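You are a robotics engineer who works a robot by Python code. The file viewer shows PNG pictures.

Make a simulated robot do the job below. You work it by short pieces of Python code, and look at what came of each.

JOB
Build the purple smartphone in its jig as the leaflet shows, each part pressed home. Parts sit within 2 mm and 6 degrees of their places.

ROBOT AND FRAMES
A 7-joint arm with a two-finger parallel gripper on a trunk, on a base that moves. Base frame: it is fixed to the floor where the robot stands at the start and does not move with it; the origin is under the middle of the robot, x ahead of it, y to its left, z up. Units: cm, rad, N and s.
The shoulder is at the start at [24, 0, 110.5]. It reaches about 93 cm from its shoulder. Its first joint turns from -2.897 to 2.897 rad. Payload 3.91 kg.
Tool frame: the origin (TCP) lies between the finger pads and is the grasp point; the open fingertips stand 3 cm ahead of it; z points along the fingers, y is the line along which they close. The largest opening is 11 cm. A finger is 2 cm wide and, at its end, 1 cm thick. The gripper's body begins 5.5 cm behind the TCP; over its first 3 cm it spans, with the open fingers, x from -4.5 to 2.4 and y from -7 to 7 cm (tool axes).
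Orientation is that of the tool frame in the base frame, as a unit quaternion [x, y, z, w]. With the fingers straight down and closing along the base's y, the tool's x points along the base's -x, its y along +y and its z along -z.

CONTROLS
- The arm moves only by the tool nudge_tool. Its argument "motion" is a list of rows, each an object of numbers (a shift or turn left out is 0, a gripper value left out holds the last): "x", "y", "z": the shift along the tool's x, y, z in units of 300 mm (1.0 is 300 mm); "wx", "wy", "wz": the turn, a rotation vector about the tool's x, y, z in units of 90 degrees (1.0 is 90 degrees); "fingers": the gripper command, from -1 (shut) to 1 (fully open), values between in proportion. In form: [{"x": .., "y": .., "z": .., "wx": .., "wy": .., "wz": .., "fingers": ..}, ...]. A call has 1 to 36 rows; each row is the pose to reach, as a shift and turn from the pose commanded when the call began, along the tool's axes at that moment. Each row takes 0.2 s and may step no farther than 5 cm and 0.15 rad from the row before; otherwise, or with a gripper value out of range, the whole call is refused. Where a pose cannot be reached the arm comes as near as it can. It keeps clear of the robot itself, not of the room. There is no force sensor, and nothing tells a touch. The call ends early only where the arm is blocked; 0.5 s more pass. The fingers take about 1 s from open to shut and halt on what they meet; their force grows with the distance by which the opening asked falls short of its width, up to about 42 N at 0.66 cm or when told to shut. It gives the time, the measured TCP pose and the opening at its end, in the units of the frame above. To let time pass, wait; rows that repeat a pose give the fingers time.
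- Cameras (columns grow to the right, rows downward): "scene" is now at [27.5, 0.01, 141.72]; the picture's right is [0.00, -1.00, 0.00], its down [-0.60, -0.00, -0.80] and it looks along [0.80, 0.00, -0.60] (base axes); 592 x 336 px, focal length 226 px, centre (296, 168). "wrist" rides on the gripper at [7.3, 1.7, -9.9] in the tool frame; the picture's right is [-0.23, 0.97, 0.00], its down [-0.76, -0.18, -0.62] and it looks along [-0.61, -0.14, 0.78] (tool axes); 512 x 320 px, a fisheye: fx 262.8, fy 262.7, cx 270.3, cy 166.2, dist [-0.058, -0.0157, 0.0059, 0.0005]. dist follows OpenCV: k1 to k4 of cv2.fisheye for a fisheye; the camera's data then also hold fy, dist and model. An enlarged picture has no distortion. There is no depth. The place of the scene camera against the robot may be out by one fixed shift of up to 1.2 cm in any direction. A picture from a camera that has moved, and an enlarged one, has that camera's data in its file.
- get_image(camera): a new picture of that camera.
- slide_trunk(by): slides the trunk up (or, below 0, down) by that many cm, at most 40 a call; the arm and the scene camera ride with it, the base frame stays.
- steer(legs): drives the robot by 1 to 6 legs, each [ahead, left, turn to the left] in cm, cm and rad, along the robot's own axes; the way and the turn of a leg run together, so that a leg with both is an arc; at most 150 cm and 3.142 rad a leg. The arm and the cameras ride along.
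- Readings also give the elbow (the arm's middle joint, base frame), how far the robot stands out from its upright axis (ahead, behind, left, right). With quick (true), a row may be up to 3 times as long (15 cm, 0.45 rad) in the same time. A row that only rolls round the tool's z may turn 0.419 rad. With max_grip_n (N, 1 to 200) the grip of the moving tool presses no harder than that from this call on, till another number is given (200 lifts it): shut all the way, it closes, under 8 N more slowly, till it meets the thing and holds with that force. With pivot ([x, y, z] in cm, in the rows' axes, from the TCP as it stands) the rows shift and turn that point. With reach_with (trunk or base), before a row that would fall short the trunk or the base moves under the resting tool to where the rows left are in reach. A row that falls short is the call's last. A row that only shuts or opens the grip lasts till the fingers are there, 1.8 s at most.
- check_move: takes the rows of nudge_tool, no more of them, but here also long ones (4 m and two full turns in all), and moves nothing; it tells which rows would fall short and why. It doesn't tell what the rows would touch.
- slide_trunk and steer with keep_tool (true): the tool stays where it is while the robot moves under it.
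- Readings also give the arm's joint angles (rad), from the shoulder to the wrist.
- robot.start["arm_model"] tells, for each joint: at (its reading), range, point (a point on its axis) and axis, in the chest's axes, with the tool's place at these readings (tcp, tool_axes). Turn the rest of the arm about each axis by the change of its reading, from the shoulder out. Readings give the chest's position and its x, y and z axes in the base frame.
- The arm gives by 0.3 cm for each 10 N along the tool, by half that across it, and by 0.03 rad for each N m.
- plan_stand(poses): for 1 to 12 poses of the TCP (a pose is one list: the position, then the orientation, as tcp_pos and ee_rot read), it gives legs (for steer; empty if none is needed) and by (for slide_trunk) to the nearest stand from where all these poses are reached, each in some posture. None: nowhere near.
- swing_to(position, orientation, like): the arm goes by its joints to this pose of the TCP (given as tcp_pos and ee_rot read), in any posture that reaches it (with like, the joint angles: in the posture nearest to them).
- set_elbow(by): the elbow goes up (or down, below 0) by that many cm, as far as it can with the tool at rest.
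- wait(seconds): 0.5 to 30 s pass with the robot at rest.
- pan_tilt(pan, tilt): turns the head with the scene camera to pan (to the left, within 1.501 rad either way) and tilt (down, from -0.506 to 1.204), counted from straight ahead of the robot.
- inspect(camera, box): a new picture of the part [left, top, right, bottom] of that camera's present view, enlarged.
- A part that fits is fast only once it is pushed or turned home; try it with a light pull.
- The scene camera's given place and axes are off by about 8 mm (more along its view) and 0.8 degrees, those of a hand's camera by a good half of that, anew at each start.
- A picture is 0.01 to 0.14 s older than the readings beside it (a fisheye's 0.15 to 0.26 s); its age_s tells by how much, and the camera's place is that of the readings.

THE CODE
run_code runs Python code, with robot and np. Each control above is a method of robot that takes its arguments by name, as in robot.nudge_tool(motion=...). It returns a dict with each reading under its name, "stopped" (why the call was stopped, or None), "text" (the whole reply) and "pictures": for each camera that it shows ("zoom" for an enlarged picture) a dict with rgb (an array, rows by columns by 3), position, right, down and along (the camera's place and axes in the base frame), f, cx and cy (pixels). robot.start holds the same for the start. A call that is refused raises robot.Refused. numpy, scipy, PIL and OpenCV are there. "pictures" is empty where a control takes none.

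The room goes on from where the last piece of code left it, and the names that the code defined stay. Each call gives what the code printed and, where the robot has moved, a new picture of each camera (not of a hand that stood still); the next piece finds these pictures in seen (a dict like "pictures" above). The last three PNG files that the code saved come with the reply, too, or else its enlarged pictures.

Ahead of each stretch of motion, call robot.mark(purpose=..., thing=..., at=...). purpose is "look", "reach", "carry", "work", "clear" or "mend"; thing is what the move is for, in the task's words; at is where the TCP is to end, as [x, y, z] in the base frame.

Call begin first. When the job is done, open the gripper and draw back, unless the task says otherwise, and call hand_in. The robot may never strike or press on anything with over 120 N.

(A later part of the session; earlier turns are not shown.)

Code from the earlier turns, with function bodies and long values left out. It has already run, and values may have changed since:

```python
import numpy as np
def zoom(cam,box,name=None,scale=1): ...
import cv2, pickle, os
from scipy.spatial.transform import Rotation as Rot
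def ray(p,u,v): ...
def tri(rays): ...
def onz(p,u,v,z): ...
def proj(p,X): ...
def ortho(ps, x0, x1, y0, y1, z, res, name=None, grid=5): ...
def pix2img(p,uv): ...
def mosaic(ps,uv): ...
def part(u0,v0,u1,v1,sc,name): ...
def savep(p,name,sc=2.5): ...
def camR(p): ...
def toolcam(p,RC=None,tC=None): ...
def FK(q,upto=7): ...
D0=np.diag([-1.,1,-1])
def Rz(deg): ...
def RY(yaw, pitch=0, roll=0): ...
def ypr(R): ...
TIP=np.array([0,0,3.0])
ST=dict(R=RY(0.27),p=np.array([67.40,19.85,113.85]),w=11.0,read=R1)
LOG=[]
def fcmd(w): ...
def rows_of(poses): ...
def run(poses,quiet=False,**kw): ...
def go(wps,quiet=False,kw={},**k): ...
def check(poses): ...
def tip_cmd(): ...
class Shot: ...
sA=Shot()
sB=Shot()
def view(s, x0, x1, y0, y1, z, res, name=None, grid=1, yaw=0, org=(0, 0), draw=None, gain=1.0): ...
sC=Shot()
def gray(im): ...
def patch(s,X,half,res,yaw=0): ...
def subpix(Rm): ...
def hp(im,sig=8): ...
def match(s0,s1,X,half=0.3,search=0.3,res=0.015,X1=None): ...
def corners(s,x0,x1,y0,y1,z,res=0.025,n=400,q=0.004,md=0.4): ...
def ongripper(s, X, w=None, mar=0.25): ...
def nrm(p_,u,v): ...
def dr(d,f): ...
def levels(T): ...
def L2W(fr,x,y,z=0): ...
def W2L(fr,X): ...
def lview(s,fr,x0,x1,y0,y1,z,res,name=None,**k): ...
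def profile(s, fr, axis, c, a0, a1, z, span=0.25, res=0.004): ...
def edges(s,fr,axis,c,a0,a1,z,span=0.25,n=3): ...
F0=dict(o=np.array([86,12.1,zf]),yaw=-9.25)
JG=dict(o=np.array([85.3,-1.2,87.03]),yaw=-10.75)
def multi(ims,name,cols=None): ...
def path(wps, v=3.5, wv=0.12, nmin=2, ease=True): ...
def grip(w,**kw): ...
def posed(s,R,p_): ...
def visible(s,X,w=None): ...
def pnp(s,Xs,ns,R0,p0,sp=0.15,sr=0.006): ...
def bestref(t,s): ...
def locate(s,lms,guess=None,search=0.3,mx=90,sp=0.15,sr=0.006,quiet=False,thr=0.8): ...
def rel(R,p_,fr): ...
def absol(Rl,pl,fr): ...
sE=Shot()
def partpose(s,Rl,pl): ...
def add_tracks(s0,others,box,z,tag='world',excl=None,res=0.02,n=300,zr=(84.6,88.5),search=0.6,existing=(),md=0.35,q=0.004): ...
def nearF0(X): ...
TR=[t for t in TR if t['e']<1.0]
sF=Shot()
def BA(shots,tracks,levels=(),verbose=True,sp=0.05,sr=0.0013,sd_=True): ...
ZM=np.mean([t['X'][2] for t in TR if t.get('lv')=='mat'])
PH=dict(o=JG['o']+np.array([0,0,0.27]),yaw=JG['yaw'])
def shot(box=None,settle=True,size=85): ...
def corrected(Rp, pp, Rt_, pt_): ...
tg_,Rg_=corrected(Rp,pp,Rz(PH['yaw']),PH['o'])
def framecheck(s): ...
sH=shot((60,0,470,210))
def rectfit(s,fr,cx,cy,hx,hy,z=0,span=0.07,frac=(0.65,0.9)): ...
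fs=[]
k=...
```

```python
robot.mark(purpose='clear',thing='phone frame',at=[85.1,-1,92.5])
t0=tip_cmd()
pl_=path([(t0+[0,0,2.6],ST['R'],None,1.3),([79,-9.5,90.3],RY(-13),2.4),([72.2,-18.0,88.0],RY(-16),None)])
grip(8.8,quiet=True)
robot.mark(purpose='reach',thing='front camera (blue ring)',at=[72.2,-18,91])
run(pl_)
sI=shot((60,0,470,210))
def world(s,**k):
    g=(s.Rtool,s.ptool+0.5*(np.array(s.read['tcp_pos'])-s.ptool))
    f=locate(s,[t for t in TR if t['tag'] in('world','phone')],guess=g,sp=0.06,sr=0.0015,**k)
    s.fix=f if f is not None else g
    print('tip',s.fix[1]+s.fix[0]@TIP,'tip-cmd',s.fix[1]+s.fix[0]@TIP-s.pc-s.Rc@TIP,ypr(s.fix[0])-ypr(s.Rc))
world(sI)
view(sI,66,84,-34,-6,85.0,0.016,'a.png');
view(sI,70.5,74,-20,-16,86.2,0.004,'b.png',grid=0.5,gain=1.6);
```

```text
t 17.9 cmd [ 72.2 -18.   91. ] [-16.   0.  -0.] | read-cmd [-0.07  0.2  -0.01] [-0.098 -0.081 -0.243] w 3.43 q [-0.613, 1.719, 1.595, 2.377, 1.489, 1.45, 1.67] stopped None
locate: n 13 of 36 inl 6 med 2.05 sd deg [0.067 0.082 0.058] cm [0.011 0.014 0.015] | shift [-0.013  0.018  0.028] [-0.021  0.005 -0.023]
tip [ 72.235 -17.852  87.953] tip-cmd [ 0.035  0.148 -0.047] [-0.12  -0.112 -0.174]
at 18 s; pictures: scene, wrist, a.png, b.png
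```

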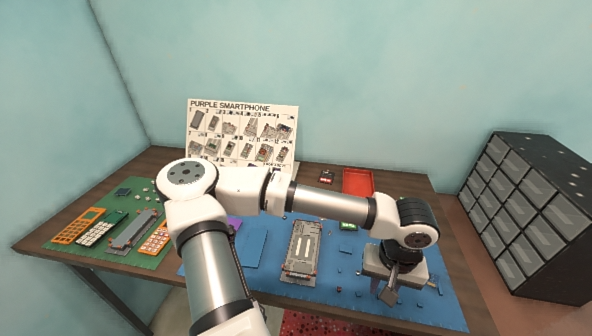

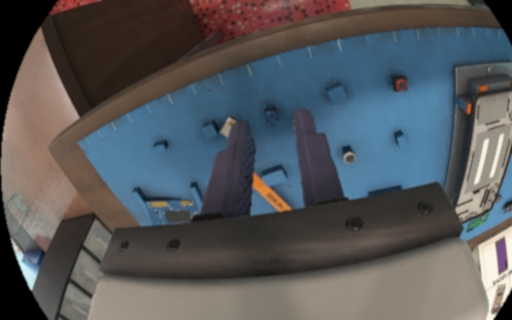

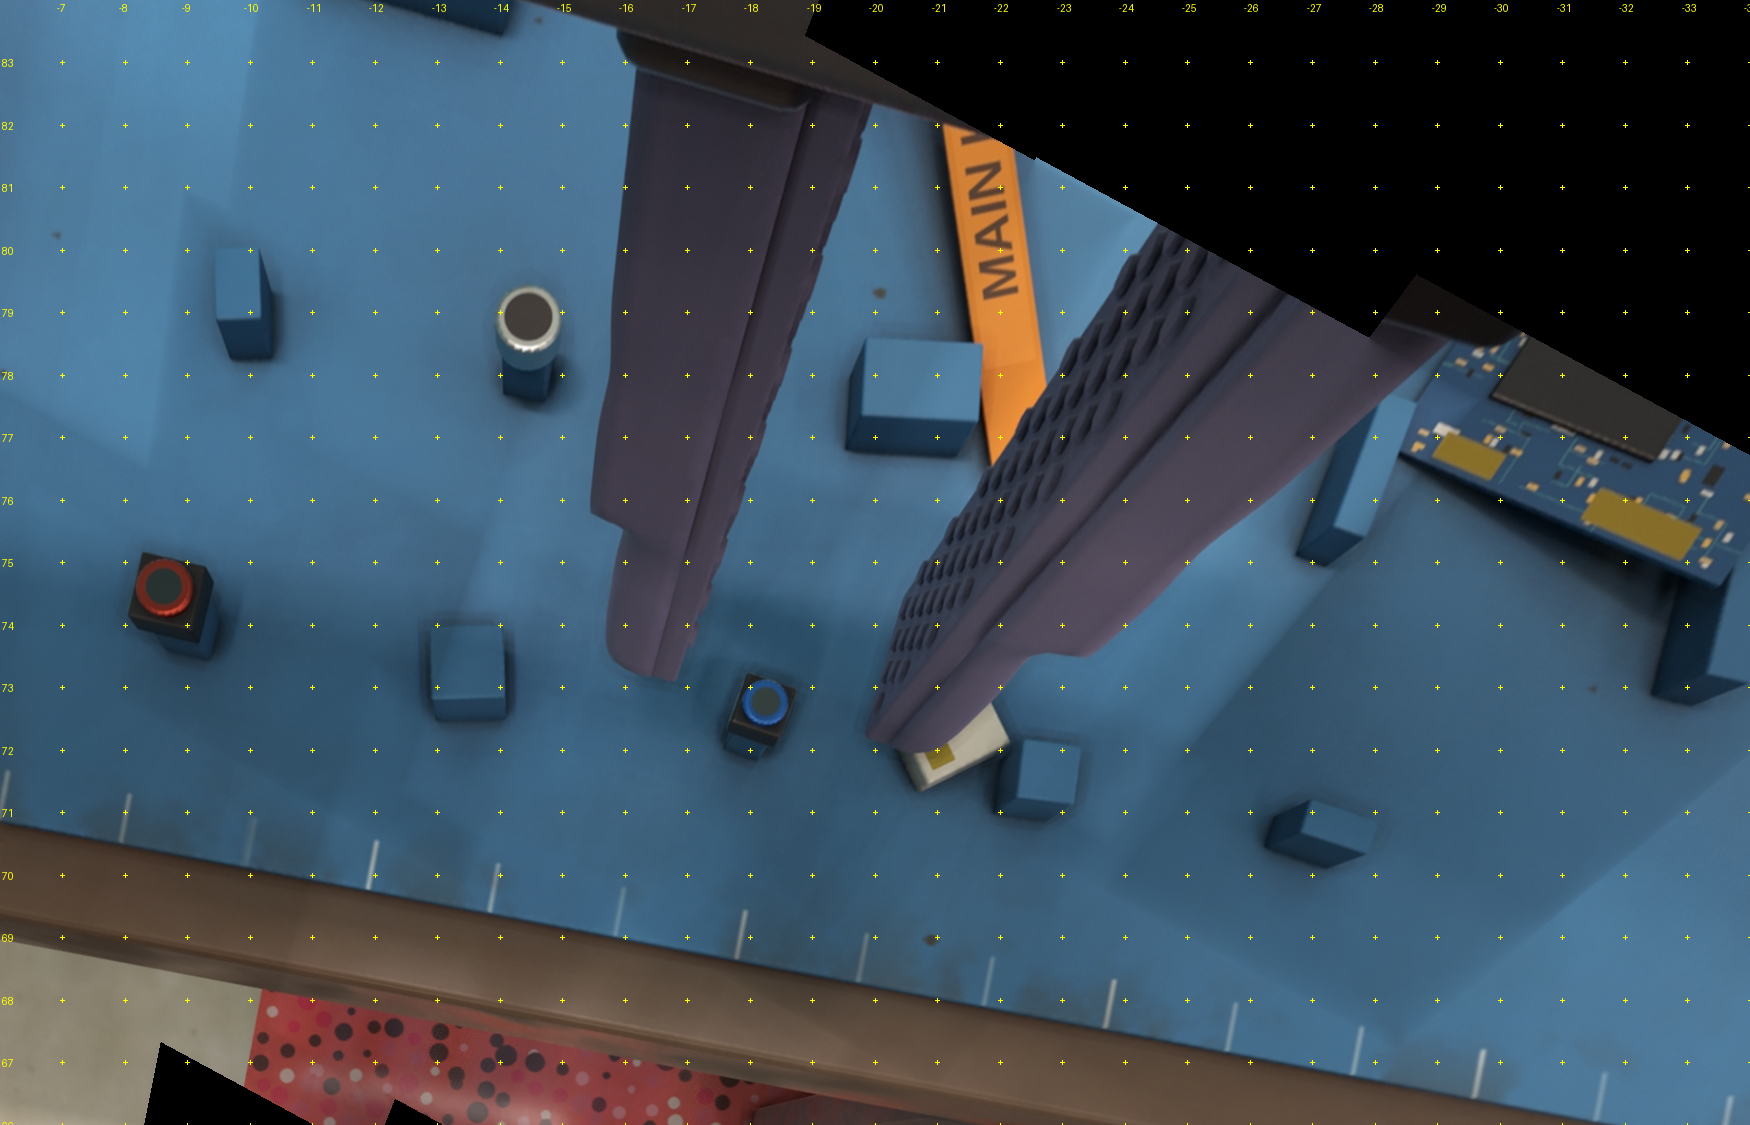

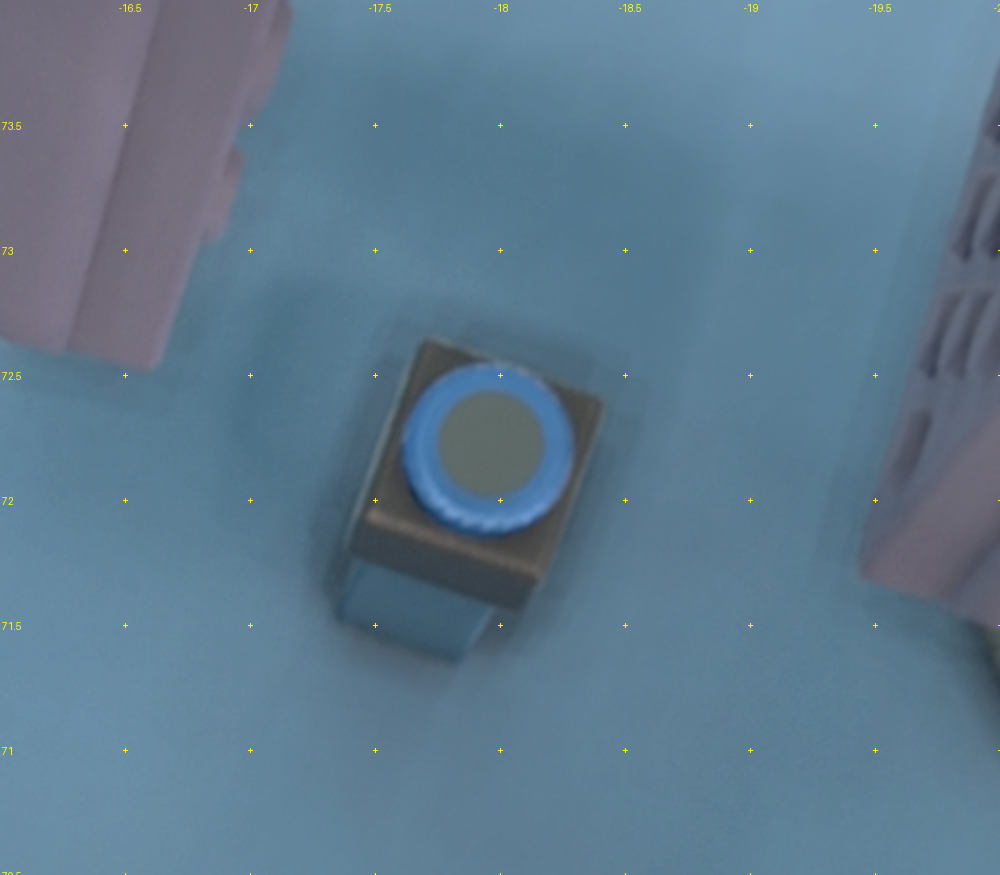

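```python
def specks(s,box,res=0.02):
    im=view(s,*box,ZM,res).astype(np.float32);ok=cv2.erode((im.sum(-1)>0).astype(np.uint8),np.ones((41,41),np.uint8))>0
    bg=cv2.medianBlur(im.astype(np.uint8),31).astype(np.float32)
    blue=(bg[...,2]>1.45*bg[...,0])&(bg[...,1]>1.15*bg[...,0])&(bg[...,2]>70)
    d=cv2.GaussianBlur((bg[...,2]-im[...,2])/(bg[...,2]+5),(0,0),1.5)
    n,lab,st,cen=cv2.connectedComponentsWithStats(((d>0.1)&blue&ok).astype(np.uint8));out=[]
    for i in range(1,n):
        if not(8<st[i,4]<200 and max(st[i,2],st[i,3])<17): continue
        c,r_=cen[i];ci,ri=int(round(c)),int(round(r_));sub=d[ri-18:ri+19,ci-18:ci+19]
        if sub.shape!=(37,37): continue
        yy,xx=np.mgrid[-18:19,-18:19];ring=np.hypot(xx,yy)>11
        if np.abs(sub[ring]).max()>0.07: continue
        w_=np.clip(sub-0.04,0,None)*(~ring);r_=ri+(w_*yy).sum()/w_.sum();c=ci+(w_*xx).sum()/w_.sum()
        out.append([box[1]-(r_+.5)*res,box[3]-(c+.5)*res,ZM])
    out=np.array(out).reshape(-1,3);return out[visible(s,out)] if len(out) else out
MAT=[t for t in TR if t.get('lv')=='mat']
def addmat(s,X,shots):
    if min(np.linalg.norm(t['X']-X) for t in MAT)<0.4: return
    t=dict(X=np.array(X),ob={s.id:s.norm(X)},tag='world',lv='mat',refs=[s])
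    for s_ in shots:
        if s_ is s or not visible(s_,X[None])[0]: continue
        m=match(s,s_,X,0.24,0.25,0.012)
        if m is not None and m[1]>0.8: t['ob'][s_.id]=s_.norm(m[0]);t['refs'].append(s_)
    MAT.append(t);TR.append(t)
KEY=[sA,sB,sC,sF,sI]
for s_ in (sB,sC,sF,sI,sA):
    for X in specks(s_,(66,108,-38,30)): addmat(s_,X,KEY)
# tick ends along the mat's front edge
for y in np.arange(-37.53,9,2.0):
    X=L2W(JG,-12.22,y+0.05,0);X[2]=ZM
    for s_ in (sI,sB,sA):
        if visible(s_,X[None])[0] and patch(s_,X,0.4,0.02).sum(-1).min()>0: addmat(s_,X,KEY);break
for t in MAT:
    if sI.id not in t['ob'] and visible(sI,t['X'][None])[0]:
        m=match(bestref(t,sI),sI,t['X'],0.24,0.25,0.012)
        if m is not None and m[1]>0.8: t['ob'][sI.id]=sI.norm(m[0]);t['refs'].append(sI)
print(len(MAT),[(t['X'][:2].round(1).tolist(),list(t['ob'])) for t in MAT])
def carry_frames(frs):
    # keep the stored frames tied to the landmarks after a refit
    for fr,sel in frs:
        A=np.array([t['X0'] for t in sel]);B=np.array([t['X'] for t in sel]);w_=np.linalg.norm(A-B-np.median(A-B,0),axis=1)<0.06;A=A[w_];B=B[w_]
        a_=A-A.mean(0);b_=B-B.mean(0);an=np.degrees(np.arctan2((a_[:,0]*b_[:,1]-a_[:,1]*b_[:,0]).sum(),(a_[:,:2]*b_[:,:2]).sum()))
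        old=fr['o'].copy();fr['o']=B.mean(0)+Rz(an)@(fr['o']-A.mean(0));fr['yaw']+=an;print('frame moved',fr['o']-old,round(an,3))
def refit(shots):
    global ZM
    use=[t for t in TR if sum(k in [s.id for s in shots] for k in t['ob'])>=(1 if t.get('lv') else 2)]
    BA(shots,use,levels(use))
    jig=[t for t in use if t['tag']!='frame0' and abs(W2L(JG,t['X'])[1])<7 and abs(W2L(JG,t['X'])[0])<13]
    carry_frames([(JG,jig),(PH,jig),(F0,[t for t in use if t['tag']=='frame0'])])
    ZM=np.mean([t['X'][2] for t in use if t.get('lv')=='mat']);print('ZM',ZM,'bad',sum(t['e']>1 for t in use))
refit([sA,sB,sC,sE,sF,sI])
```

```text
57 [([77.3, 27.4], [1, 0]), ([76.9, 25.5], [1, 0]), ([73.2, 5.8], [1, 0, 2]), ([74.7, 9.6], [1, 0, 2]), ([73.5, 3.7], [1, 0]), ([78.0, 27.3], [1, 0]), ([77.7, 25.4], [1, 0]), ([76.6, 23.5], [1, 0]), ([73.9, 5.7], [1, 0, 2]), ([77.7, 29.4], [1, 0]), ([96.9, 9.3], [1, 0]), ([96.9, -3.5], [1, 0]), ([80.2, -6.9], [1, 2, 4, 5, 8]), ([73.2, 1.8], [1, 0, 2]), ([74.3, 7.7], [1, 0]), ([78.4, 29.3], [1, 0]), ([77.3, 23.4], [1, 0]), ([101.4, 18.3], [1]), ([101.0, 13.5], [1]), ([97.3, -9.2], [1]), ([92.6, -36.5], [1, 0]), ([87.8, -35.9], [1]), ([86.9, -18.0], [1]), ([83.9, -16.6], [1, 0, 2, 5]), ([83.7, 4.6], [1, 0, 2, 5]), ([80.2, -28.2], [1, 0]), ([79.3, -20.1], [1, 0, 5, 8]), ([69.0, -20.9], [1, 0, 8]), ([90.0, -14.5], [2]), ([86.1, -23.6], [2]), ([94.5, 13.0], [5]), ([93.8, 12.9], [5]), ([93.1, 10.7], [5]), ([87.0, -28.5], [5, 1, 2]), ([78.0, -6.1], [5, 0, 1, 2, 8]), ([73.0, -31.5], [8, 0]), ([88.0, -35.5], [0]), ([76.0, -35.4], [0]), ([66.1, -35.6], [8, 0]), ([66.5, -33.6], [8, 0]), ([66.9, -31.7], [8, 0]), ([67.2, -29.7], [8, 0]), ([67.6, -27.7], [8, 0]), ([68.0, -25.8], [8, 0]), ([68.3, -23.8], [8, 0]), ([68.7, -21.8], [8, 0, 1]), ([69.1, -19.9], [8, 0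, 1]), ([69.5, -17.9], [8, 0, 1]), ([69.8, -15.9], [8, 0, 1, 2]), ([70.2, -14.0], [8, 0, 1, 2, 5]), ([70.6, -12.0], [8, 0, 1, 2, 5]), ([70.9, -10.0], [8, 0, 1, 2, 5]), ([71.3, -8.1], [8, 0, 1, 2, 5]), ([71.7, -6.1], [8, 0, 1, 2, 5]), ([72.1, -4.1], [8, 0, 1, 2, 5]), ([72.4, -2.2], [8, 0, 1, 2]), ([72.8, -0.2], [8, 0, 1, 2])]
it 3 px err median 0.12663936941822757 HE rot deg [ 0.397  0.334 -0.783] t [  7.575   1.511 -10.268] a,dl,w [ 0.966  0.02  11.002 10.108]
sd [0.062 0.05  0.044] [0.043 0.016 0.071 0.008 0.029]
0 drot deg [ 0.023 -0.014 -0.01 ] dpos [-0.181 -0.028  0.035] | tip-cmd [-0.167 -0.023  0.018] [ 0.014 -0.025  0.029]
1 drot deg [-0.06   0.1   -0.027] dpos [0.024 0.044 0.01 ] | tip-cmd [-0.005 -0.082 -0.098] [-0.025  0.082 -0.249]
2 drot deg [-0.021 -0.101  0.001] dpos [ 0.042 -0.02  -0.036] | tip-cmd [0.027 0.016 0.018] [ 0.209  0.164 -0.17 ]
4 drot deg [0.034 0.042 0.037] dpos [0.004 0.047 0.262] | tip-cmd [ 0.015 -0.068  0.229] [0.095 0.111 0.024]
5 drot deg [0.018 0.002 0.011] dpos [-0.044  0.018  0.002] | tip-cmd [-0.024 -0.084 -0.014] [0.089 0.061 0.046]
8 drot deg [ 0.015 -0.008 -0.004] dpos [0.006 0.004 0.006] | tip-cmd [ 0.056  0.136 -0.069] [-0.103 -0.12  -0.168]
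frame moved [-0.008 -0.003 -0.004] 0.007
frame moved [-0.008 -0.003 -0.004] 0.007
frame moved [-0.008 -0.003 -0.013] -0.004
ZM 84.9881862824855 bad 1
at 18 s; pictures: none, as the robot has not moved
```

```python
def mkphone():
    global PHL
    dR=Rz(PH['yaw']-F0['yaw']);mv=lambda X:PH['o']+dR@(X-F0['o']);V={}
    for s_ in (sA,sB,sC): V[s_.id]=posed(s_,dR@s_.fix[0],mv(s_.fix[1]))
    PHL=[dict(X=mv(t['X']),refs=[V[k] for k in t['ob'] if k in V],tag='phone',ob={}) for t in TR if t['tag']=='frame0' and 1 in t['ob'] and (2 in t['ob'] or t['X'][0]<80) and t['e']<0.6]
mkphone();print(len(PHL))
OFF=dict(p=np.zeros(3),R=np.eye(3))
def world(s,lms=None,setoff=True,**k):
    g=(s.Rtool,s.ptool+0.5*(np.array(s.read['tcp_pos'])-s.ptool))
    if lms is None:
        tp=W2L(PH,g[1]);lms=MAT+(PHL if abs(tp[1])<14 else [])
    f=locate(s,lms,guess=g,sp=0.045,sr=0.0013,search=0.2,**k)
    s.fix=f if f is not None else g;tp=s.fix[1]+s.fix[0]@TIP;d=tp-s.pc-s.Rc@TIP
    if setoff: OFF.update(p=d,R=s.fix[0]@s.Rc.T)
    print('shot',s.id,'tip',tp,'in phone',W2L(PH,tp),'tip-cmd',d,ypr(s.fix[0])-ypr(s.Rc),'w',s.read['width'])
def aim(tp,R,w=None,v=None):
    o=(np.asarray(tp,float)-OFF['p'],OFF['R'].T@R,w);return o if v is None else o+(v,)
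def mark(purpose,thing,tp): robot.mark(purpose=purpose,thing=thing,at=[round(float(x),2) for x in np.asarray(tp)+[0,0,3]])
world(sI)
def toolview(s,x0,x1,y0,y1,z,res,name=None,grid=0.5,gain=1.4,draw=None):
    # picture of the plane z cm above the fingertips, in hand axes: up = away from the camera, left = tool +y
    v=posed(s,D0,np.array([0,0,3.]));return view(v,x0,x1,y0,y1,z,res,name,grid=grid,gain=gain,draw=draw)
def inhand(s): return posed(s,D0,np.array([0,0,3.]))
def wire(s,fr,dims,z0,z1,zp,col=(255,0,0)):
    # draw callback: box with centre fr['o'] (xy), yaw, seen in a top-down picture at height zp whose axes are those of s
    def f(d,px):
        o_=s.cam()[1];P=np.array([[sx*dims[0]/2,sy*dims[1]/2,0] for sx,sy in((1,1),(1,-1),(-1,-1),(-1,1))])@Rz(fr['yaw']).T+np.r_[fr['o'][:2],0]
        Q={}
        for z in(z0,z1):
            X=P+[0,0,z];X=o_+(X-o_)*((zp-o_[2])/(X[:,2]-o_[2]))[:,None];Q[z]=[px(*x[:2]) for x in X]
        d.line(Q[z1]+Q[z1][:1],fill=col);d.line(Q[z0]+Q[z0][:1],fill=(0,255,0))
    return f
fc=dict(o=np.array([72.22,-17.96,0]),yaw=-19.6)
view(sI,71,73.5,-19.5,-16.5,86.1,0.004,'a.png',grid=0.5,gain=1.6,draw=wire(sI,fc,(0.8,0.8),85.79,86.1,86.1));
```

```text
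84
locate: n 24 of 25 inl 24 med 0.05 sd deg [0.024 0.047 0.013] cm [0.003 0.003 0.004] | shift [0.009 0.006 0.006] [ 0.004  0.001 -0.014]
shot 8 tip [ 72.257 -17.864  87.931] in phone [ -9.495 -18.914   0.666] tip-cmd [ 0.057  0.136 -0.069] [-0.095 -0.115 -0.166] w 2.43
at 18 s; pictures: a.png
```

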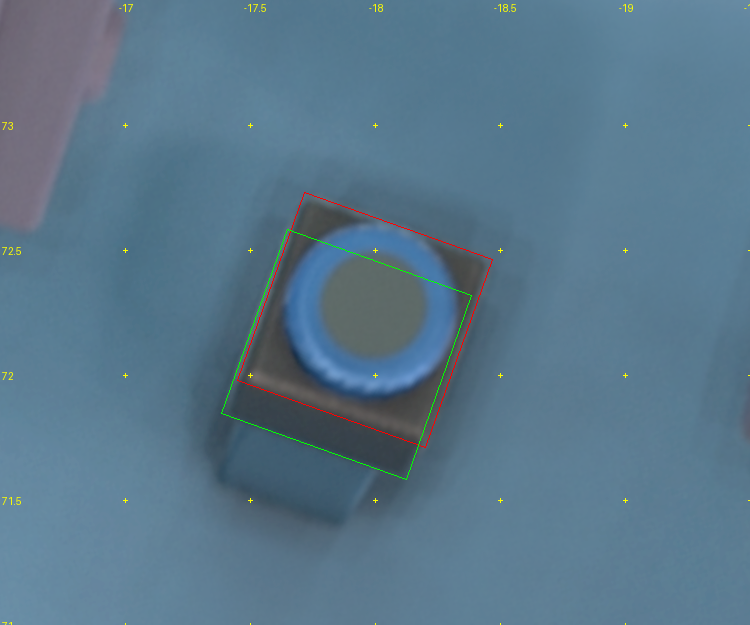

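```python
tp=np.array([72.22,-17.96,85.92])
mark('reach','front camera (blue ring)',tp)
go([aim(tp+[0,0,0.7],RY(-19.6),1.6,0.8),aim(tp,RY(-19.6),None,0.35)])
grip(0,max_grip_n=9)
sJ=shot((150,0,400,200));world(sJ)
toolview(sJ,-2,2,-2,2,0.17,0.004,'a.png',draw=wire(inhand(sJ),dict(o=np.zeros(3),yaw=0),(0.8,0.8),-0.13,0.18,0.17));
```

```text
t 20.2 cmd [ 72.171 -18.089  88.989] [-19.505   0.105   0.172] | read-cmd [ 0.009 -0.051  0.081] [0.165 0.176 0.224] w 1.66 q [-0.602, 1.691, 1.648, 2.37, 1.538, 1.426, 1.723] stopped None
t 21.9 cmd [ 72.171 -18.089  88.989] [-19.505   0.105   0.172] | read-cmd [-0.001 -0.031  0.081] [0.165 0.176 0.224] w 0.43 q [-0.602, 1.691, 1.648, 2.37, 1.538, 1.424, 1.723] stopped None
locate: n 9 of 11 inl 9 med 0.29 sd deg [0.065 0.074 0.037] cm [0.004 0.004 0.009] | shift [-0.009  0.    -0.031] [ 0.058 -0.002 -0.008]
shot 9 tip [ 72.15  -18.184  85.996] in phone [ -9.541 -19.249  -1.269] tip-cmd [-0.013 -0.088  0.008] [0.198 0.132 0.291] w 0.44
at 22 s; pictures: scene, wrist, a.png
```

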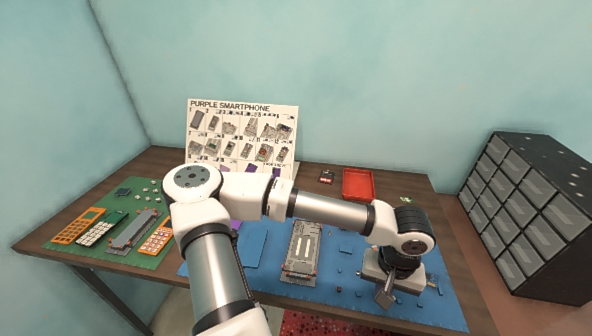

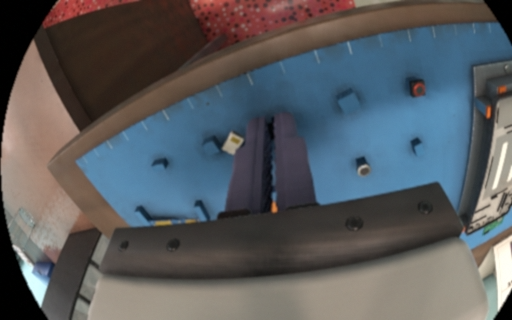

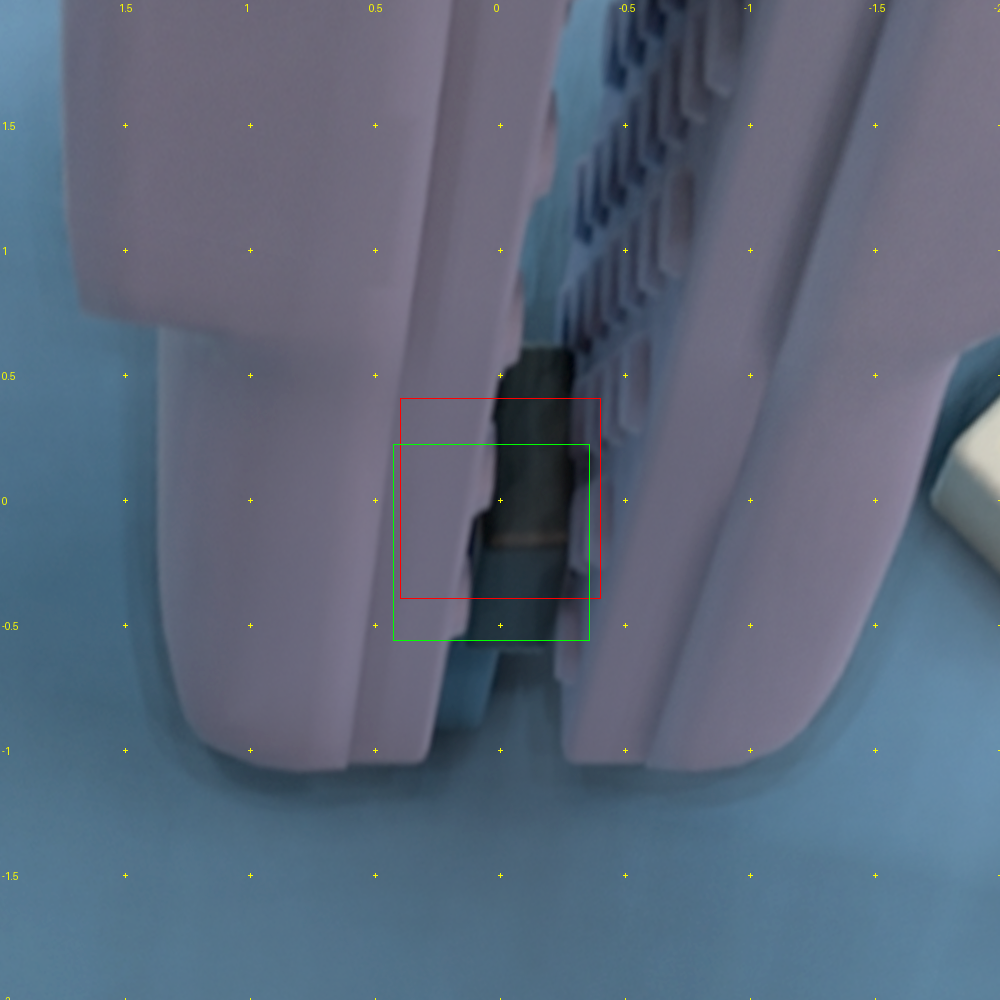

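```python
im=toolview(sJ,-1.2,1.0,-0.8,0.8,0.17,0.0025)
g=np.clip((im.astype(float)-8)/70,0,1)**0.7*255
sc_=zoom('scene',[370,270,410,310]);
multi([g.astype(np.uint8),cv2.resize(sc_['rgb'],None,fx=2,fy=2,interpolation=cv2.INTER_CUBIC)],'a.png')
def jac(q):
    R0,p0=FK(q);J=[]
    for i in range(7):
        d=np.array(q,float);d[i]+=1e-5;R,p_=FK(d);J.append(np.r_[(p_+R@TIP-p0-R0@TIP),Rot.from_matrix(R@R0.T).as_rotvec()]/1e-5)
    return np.array(J).T
print(jac(sJ.read['joint angles']))
for l in LOG: print(l['p'],l['r']['joint angles'],np.array(l['r']['tcp_pos'])-l['p'],ypr(Rot.from_quat(l['r']['ee_rot']).as_matrix())-ypr(l['R']))
```

```text
[[-18.466  20.088 -11.493 -39.193  22.837   4.436  -0.   ]
 [-28.071  13.802  23.311   4.926  -4.392  23.077  -0.005]
 [  0.     12.679 -30.89   -1.517  -0.088  -0.161   0.   ]
 [ -0.      0.566   0.818   0.055  -0.188   0.982  -0.005]
 [ -0.     -0.824   0.562   0.131  -0.972  -0.189  -0.006]
 [ -1.     -0.      0.12   -0.99   -0.139  -0.004  -1.   ]]
[ 83.  10. 100.] [-1.326, 1.765, 1.396, 2.119, 1.318, 1.62, 2.487] [ 0.04 -0.12 -0.11] [ 0.053  0.027 -0.343]
[86.2 12.1 92. ] [-1.286, 1.665, 1.571, 2.032, 1.487, 1.534, 2.571] [-0.06  0.01  0.11] [ 0.297  0.133 -0.219]
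[85.221 12.22  88.45 ] [-1.306, 1.623, 1.642, 2.065, 1.559, 1.487, 2.548] [ 0.029 -0.07  -0.   ] [ 0.089  0.132 -0.219]
[85.221 12.22  88.45 ] [-1.306, 1.625, 1.642, 2.063, 1.559, 1.487, 2.548] [ 0.079 -0.07  -0.   ] [ 0.089  0.132 -0.219]
[85.022 -0.96  90.343] [-1.03, 1.665, 1.609, 2.131, 1.511, 1.489, 2.239] [ 0.028 -0.1    0.037] [0.067 0.114 0.011]
[85.106 -0.95  89.076] [-1.025, 1.658, 1.628, 2.126, 1.527, 1.482, 2.238] [ 0.054 -0.03   0.464] [0.162 0.058 0.143]
[85.106 -0.95  89.776] [-1.026, 1.66, 1.627, 2.128, 1.525, 1.482, 2.238] [ 0.054 -0.03  -0.236] [0.162 0.058 0.143]
[85.106 -0.95  89.776] [-1.028, 1.66, 1.625, 2.128, 1.524, 1.482, 2.239] [-0.066  0.08  -0.146] [0.162 0.058 0.143]
[ 72.2 -18.   91. ] [-0.613, 1.719, 1.595, 2.377, 1.489, 1.45, 1.67] [-0.07  0.2  -0.01] [-0.098 -0.081 -0.243]
[ 72.171 -18.089  88.989] [-0.602, 1.691, 1.648, 2.37, 1.538, 1.426, 1.723] [ 0.009 -0.051  0.081] [0.165 0.176 0.224]
[ 72.171 -18.089  88.989] [-0.602, 1.691, 1.648, 2.37, 1.538, 1.424, 1.723] [-0.001 -0.031  0.081] [0.165 0.176 0.224]
at 22 s; pictures: none, as the robot has not moved
```

View /workdir/runs/start0/a.png

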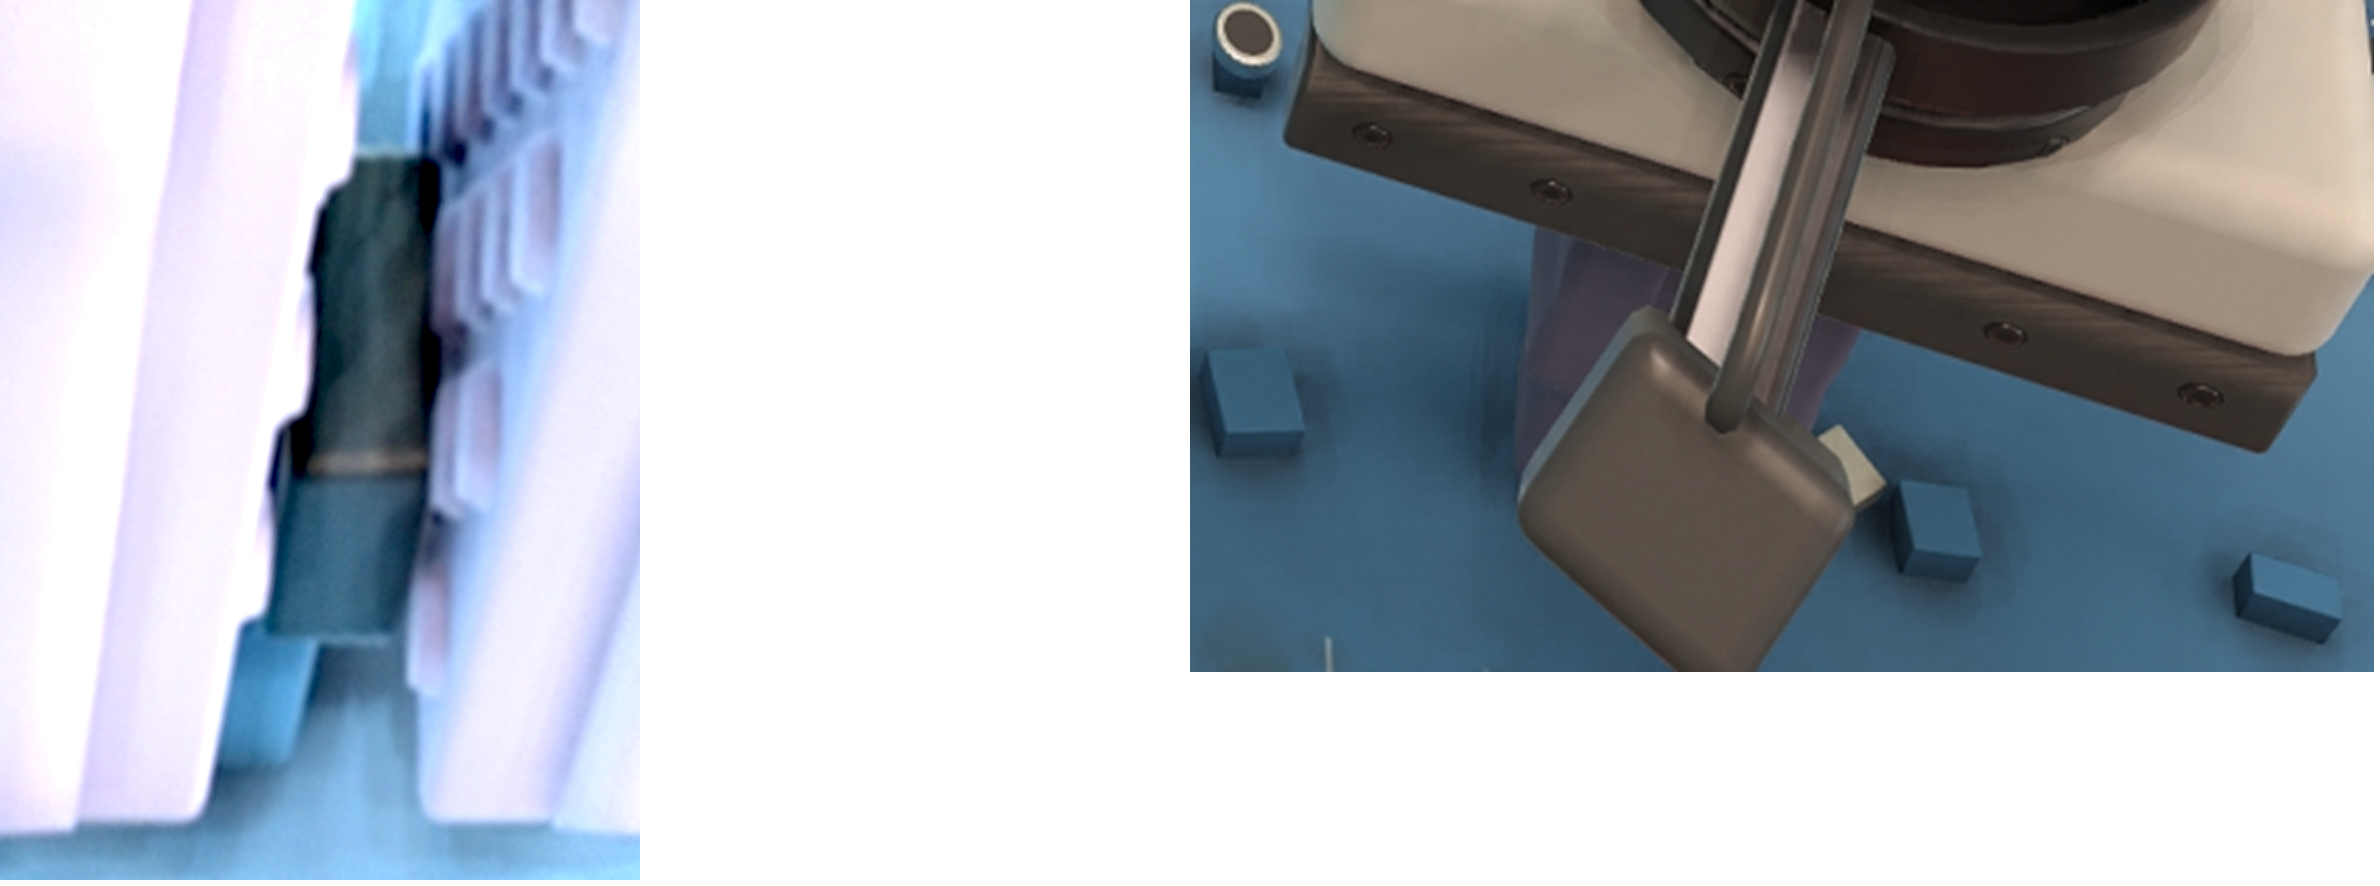

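```python
_run=run
def run(poses,quiet=False,**kw):
    r=None
    for i in range(0,len(poses),36):
        p0_,R0_=ST['p'].copy(),ST['R'].copy()
        try: r=_run(poses[i:i+36],quiet=quiet,**kw)
        finally: LOG[-1].update(ch=poses[i:i+36],p0=p0_,R0=R0_)
    return r
_shot=shot
def shot(box=None,settle=True,size=85):
    s=_shot(box,settle,size);s.log=len(LOG)-1;return s
tp=np.array([75.3,-16.2,ZM+0.21])
mark('mend','front camera (tipped on its side)',tp)
t0=tip_cmd()
go([(t0+[0,0,0.9],ST['R'],None,0.6),aim(tp+[0,0,1.6],RY(-19.4),None,1.5),aim(tp+[0,0,0.0],RY(-19.4),None,0.45)])
sK=shot((130,0,400,200));world(sK)
toolview(sK,-2,2,-2,2,0.17,0.005,'a.png',gain=2);
```

```text
t 24.5 cmd [ 75.301 -16.124  88.19 ] [-19.599  -0.132  -0.291] | read-cmd [0.159 0.034 0.07 ] [0.26  0.057 0.046] w 0.44 q [-0.663, 1.679, 1.663, 2.316, 1.557, 1.433, 1.838] stopped None
locate: n 9 of 10 inl 9 med 0.33 sd deg [0.064 0.073 0.029] cm [0.003 0.004 0.011] | shift [-0.008 -0.043 -0.009] [-0.029 -0.002 -0.001]
shot 10 tip [ 75.4   -16.168  85.252] in phone [ -6.723 -16.664  -2.013] tip-cmd [ 0.088 -0.057  0.062] [ 0.27  -0.019  0.086] w 0.44
at 25 s; pictures: scene, wrist, a.png
```

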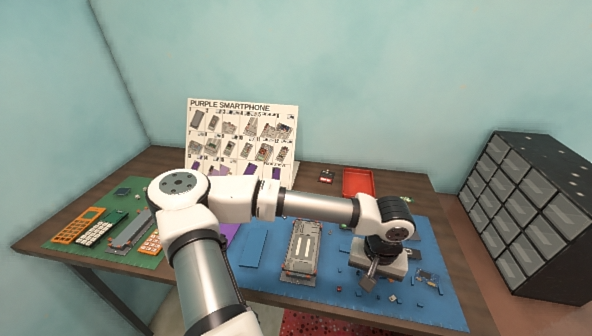

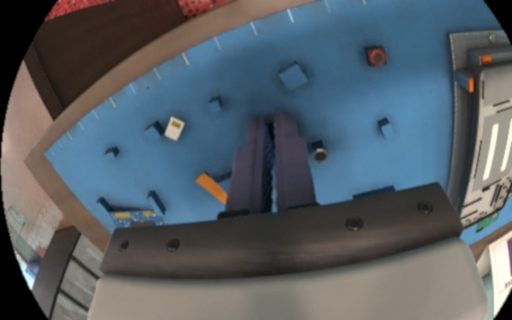

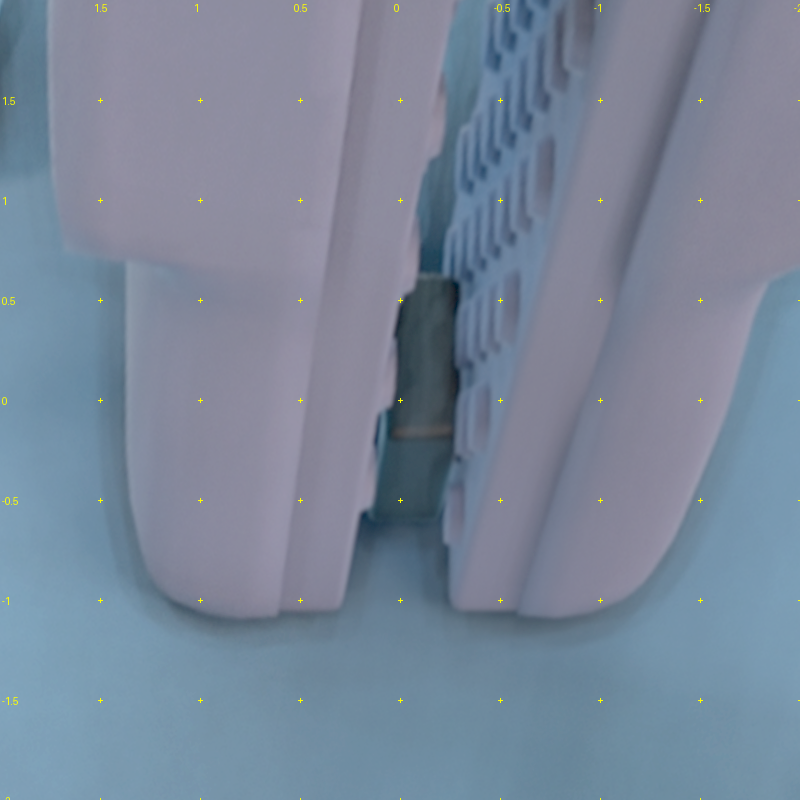

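```python
t0=tip_cmd()
go([(t0+[0,0,-0.1],ST['R'],None,0.1)])
sL=shot((130,0,400,200));world(sL)
grip(1.9)
sM=shot((130,0,400,200));world(sM)
toolview(sM,-2,2,-2,2,0.17,0.005,'a.png',gain=2);
```

```text
t 25.6 cmd [ 75.301 -16.124  88.09 ] [-19.599  -0.132  -0.291] | read-cmd [ 0.039 -0.066  0.01 ] [0.26  0.057 0.046] w 0.44 q [-0.663, 1.679, 1.665, 2.316, 1.559, 1.433, 1.838] stopped None
locate: n 9 of 10 inl 9 med 0.28 sd deg [0.064 0.073 0.028] cm [0.003 0.004 0.011] | shift [0.046 0.025 0.033] [-0.074  0.008  0.002]
shot 11 tip [ 75.398 -16.162  85.188] in phone [ -6.726 -16.658  -2.077] tip-cmd [ 0.085 -0.051  0.098] [0.24  0.013 0.076] w 0.44
t 26.9 cmd [ 75.301 -16.124  88.09 ] [-19.599  -0.132  -0.291] | read-cmd [0.229 0.074 0.16 ] [0.26  0.17  0.065] w 1.87 q [-0.665, 1.677, 1.665, 2.316, 1.559, 1.433, 1.84] stopped None
locate: n 9 of 10 inl 9 med 0.45 sd deg [0.064 0.073 0.03 ] cm [0.003 0.004 0.011] | shift [-0.062  0.012 -0.061] [-0.074 -0.011 -0.03 ]
shot 12 tip [ 75.441 -16.068  85.195] in phone [ -6.701 -16.558  -2.07 ] tip-cmd [0.128 0.044 0.105] [ 0.278 -0.021  0.078] w 1.87
at 27 s; pictures: scene, wrist, a.png
```

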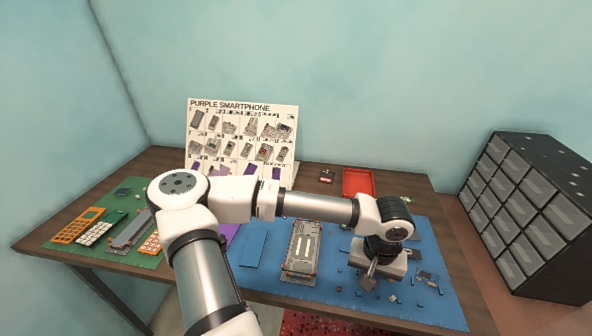

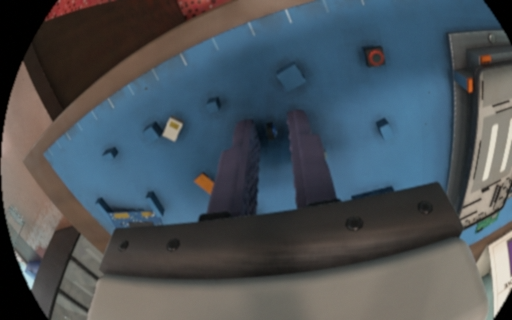

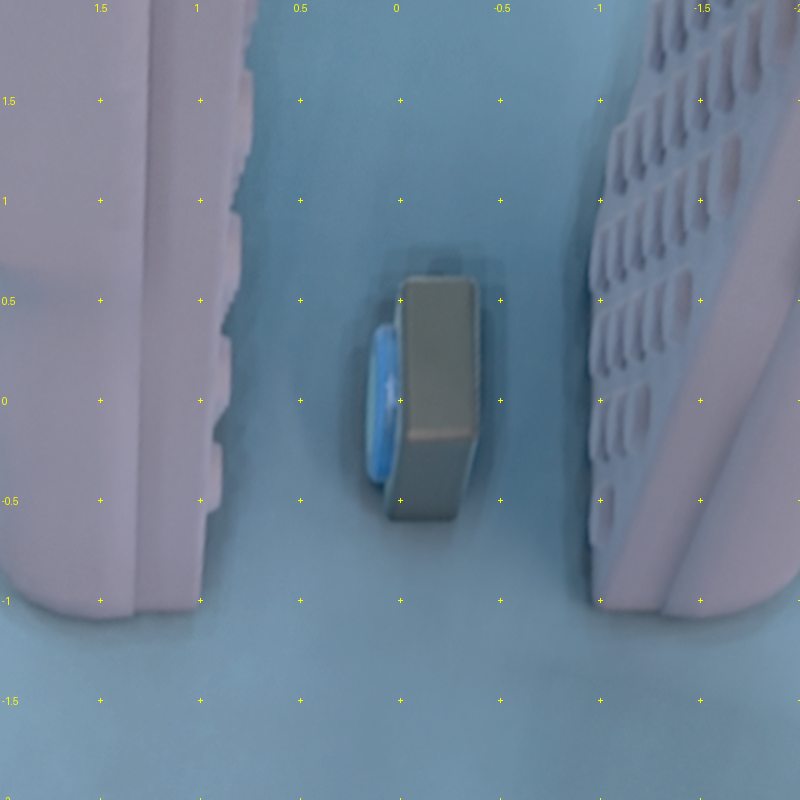

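```python
t0=tip_cmd();ey=ST['R'][:,1].copy();ey[2]=0
mark('mend','front camera (tip it onto its base)',t0+[0,0,0.45]-1.27*ey)
go([(t0+[0,0,0.45]-0.5*ey,ST['R'],None,0.35),(t0+[0,0,0.45]-1.3*ey,ST['R'],None,0.16)])
sN=shot((130,0,400,200));world(sN)
toolview(sN,-2,2,-2,2,-0.25,0.005,'a.png',gain=2);
```

```text
t 29.1 cmd [ 74.865 -17.348  88.54 ] [-19.599  -0.132  -0.291] | read-cmd [ 0.075 -0.062 -0.   ] [0.26  0.17  0.065] w 1.89 q [-0.627, 1.682, 1.655, 2.311, 1.548, 1.436, 1.805] stopped None
locate: n 11 of 11 inl 11 med 0.36 sd deg [0.06  0.056 0.025] cm [0.003 0.003 0.007] | shift [-0.05  -0.066  0.048] [-0.035  0.041 -0.007]
shot 13 tip [ 74.917 -17.374  85.574] in phone [ -6.973 -17.938  -1.691] tip-cmd [ 0.041 -0.037  0.033] [0.231 0.046 0.133] w 1.89
at 30 s; pictures: scene, wrist, a.png
```

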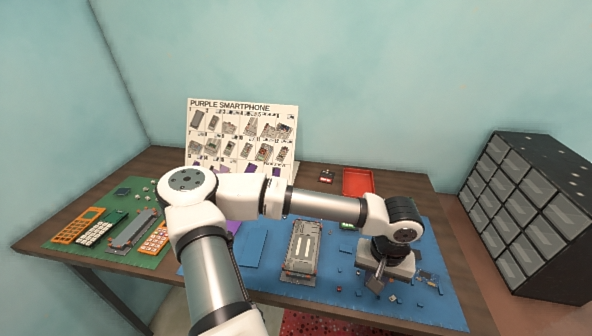

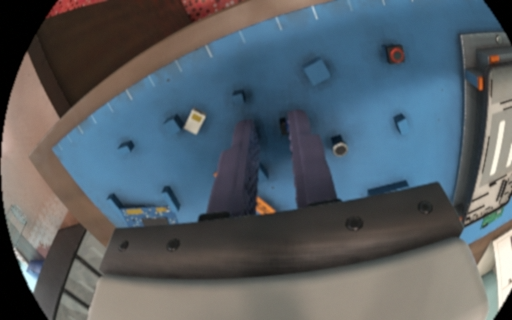

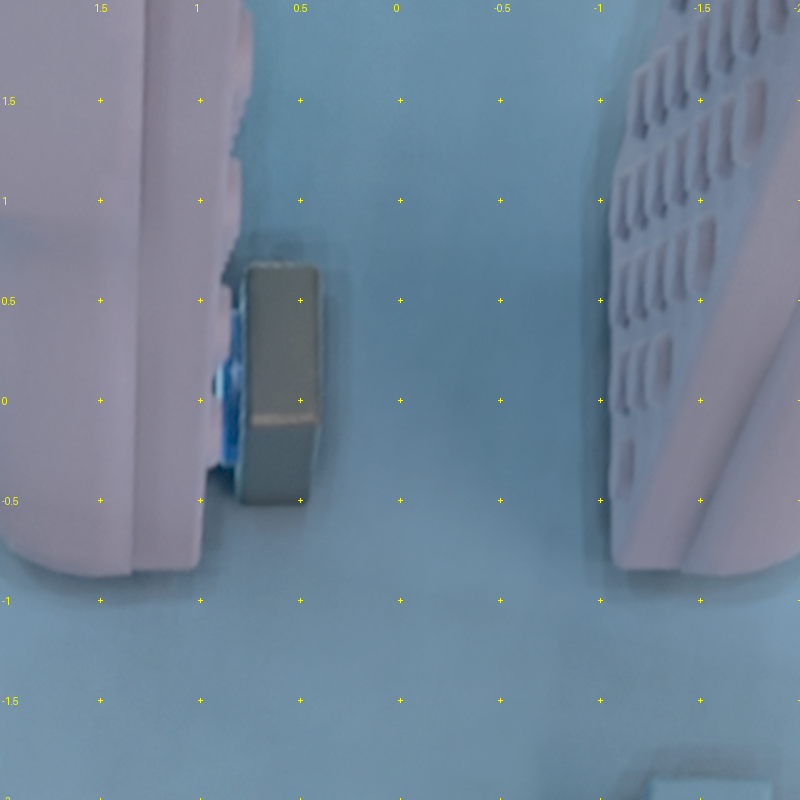

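```python
t0=tip_cmd()
mark('mend','front camera (tip it onto its base)',t0+[0,0,0.2]-0.7*ey)
arc=[(0.05,0.05),(0.12,0.11),(0.2,0.15),(0.3,0.18),(0.42,0.2),(0.55,0.21),(0.68,0.21)]
run([(ST['p']+[0,0,b_]-a_*ey,ST['R'],None) for a_,b_ in arc])
sO=shot((130,0,400,200));world(sO)
toolview(sO,-2,2,-2,2,-0.45,0.005,'a.png',gain=2);
```

```text
t 31.4 cmd [ 74.637 -17.989  88.75 ] [-19.599  -0.132  -0.291] | read-cmd [-0.047 -0.031  0.04 ] [0.26  0.17  0.065] w 1.89 q [-0.606, 1.684, 1.649, 2.309, 1.541, 1.44, 1.785] stopped None
locate: n 11 of 11 inl 11 med 0.33 sd deg [0.059 0.06  0.025] cm [0.003 0.003 0.008] | shift [ 0.072 -0.102 -0.   ] [-0.094  0.046 -0.   ]
shot 14 tip [ 74.595 -18.042  85.803] in phone [ -7.166 -18.654  -1.462] tip-cmd [-0.054 -0.065  0.052] [0.26  0.004 0.093] w 1.89
at 32 s; pictures: scene, wrist, a.png
```

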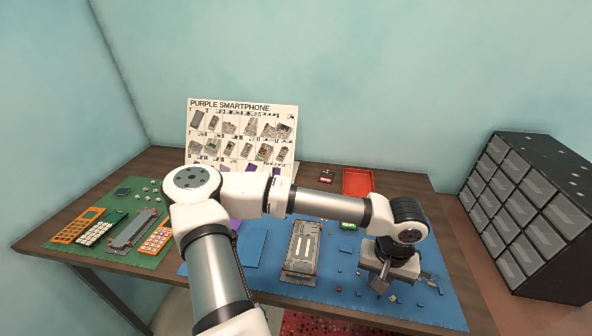

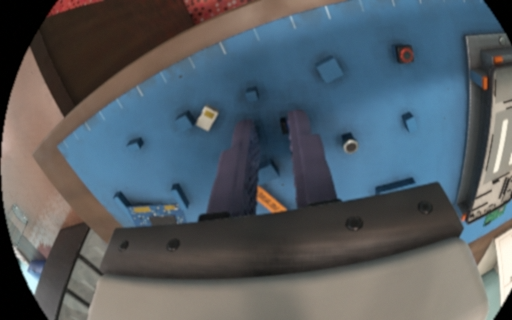

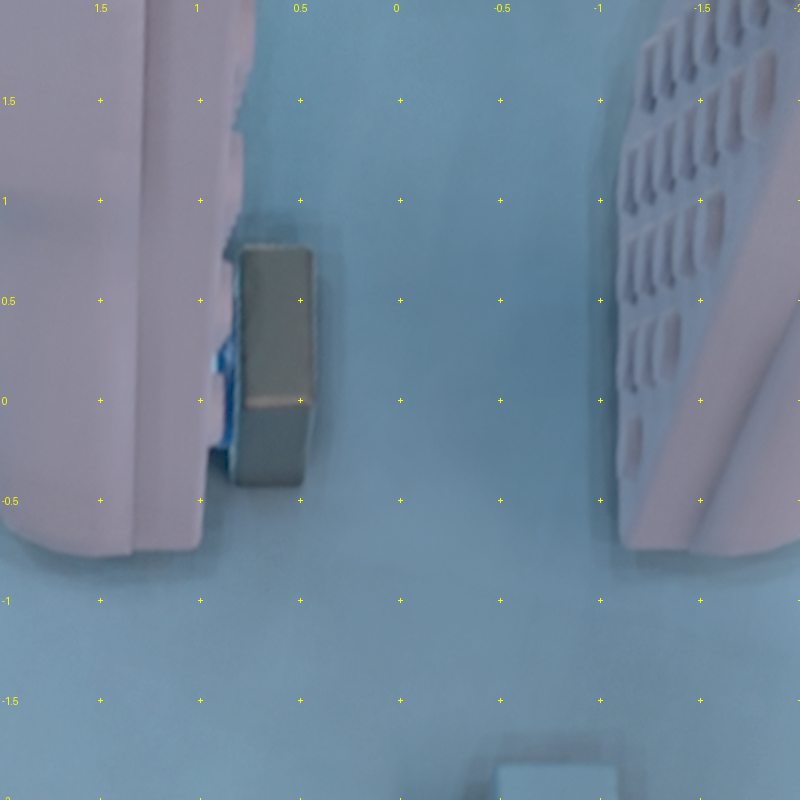

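```python
ims=[toolview(s_,-1.2,1.2,-0.2,1.6,0,0.003) for s_ in (sN,sO)]
multi([(255*np.clip(i/150.,0,1)**0.7).astype(np.uint8) for i in ims],'a.png')
sc_=zoom('scene',[372,268,412,308],'b.png',2)
```

```text
at 32 s; pictures: a.png, b.png
```

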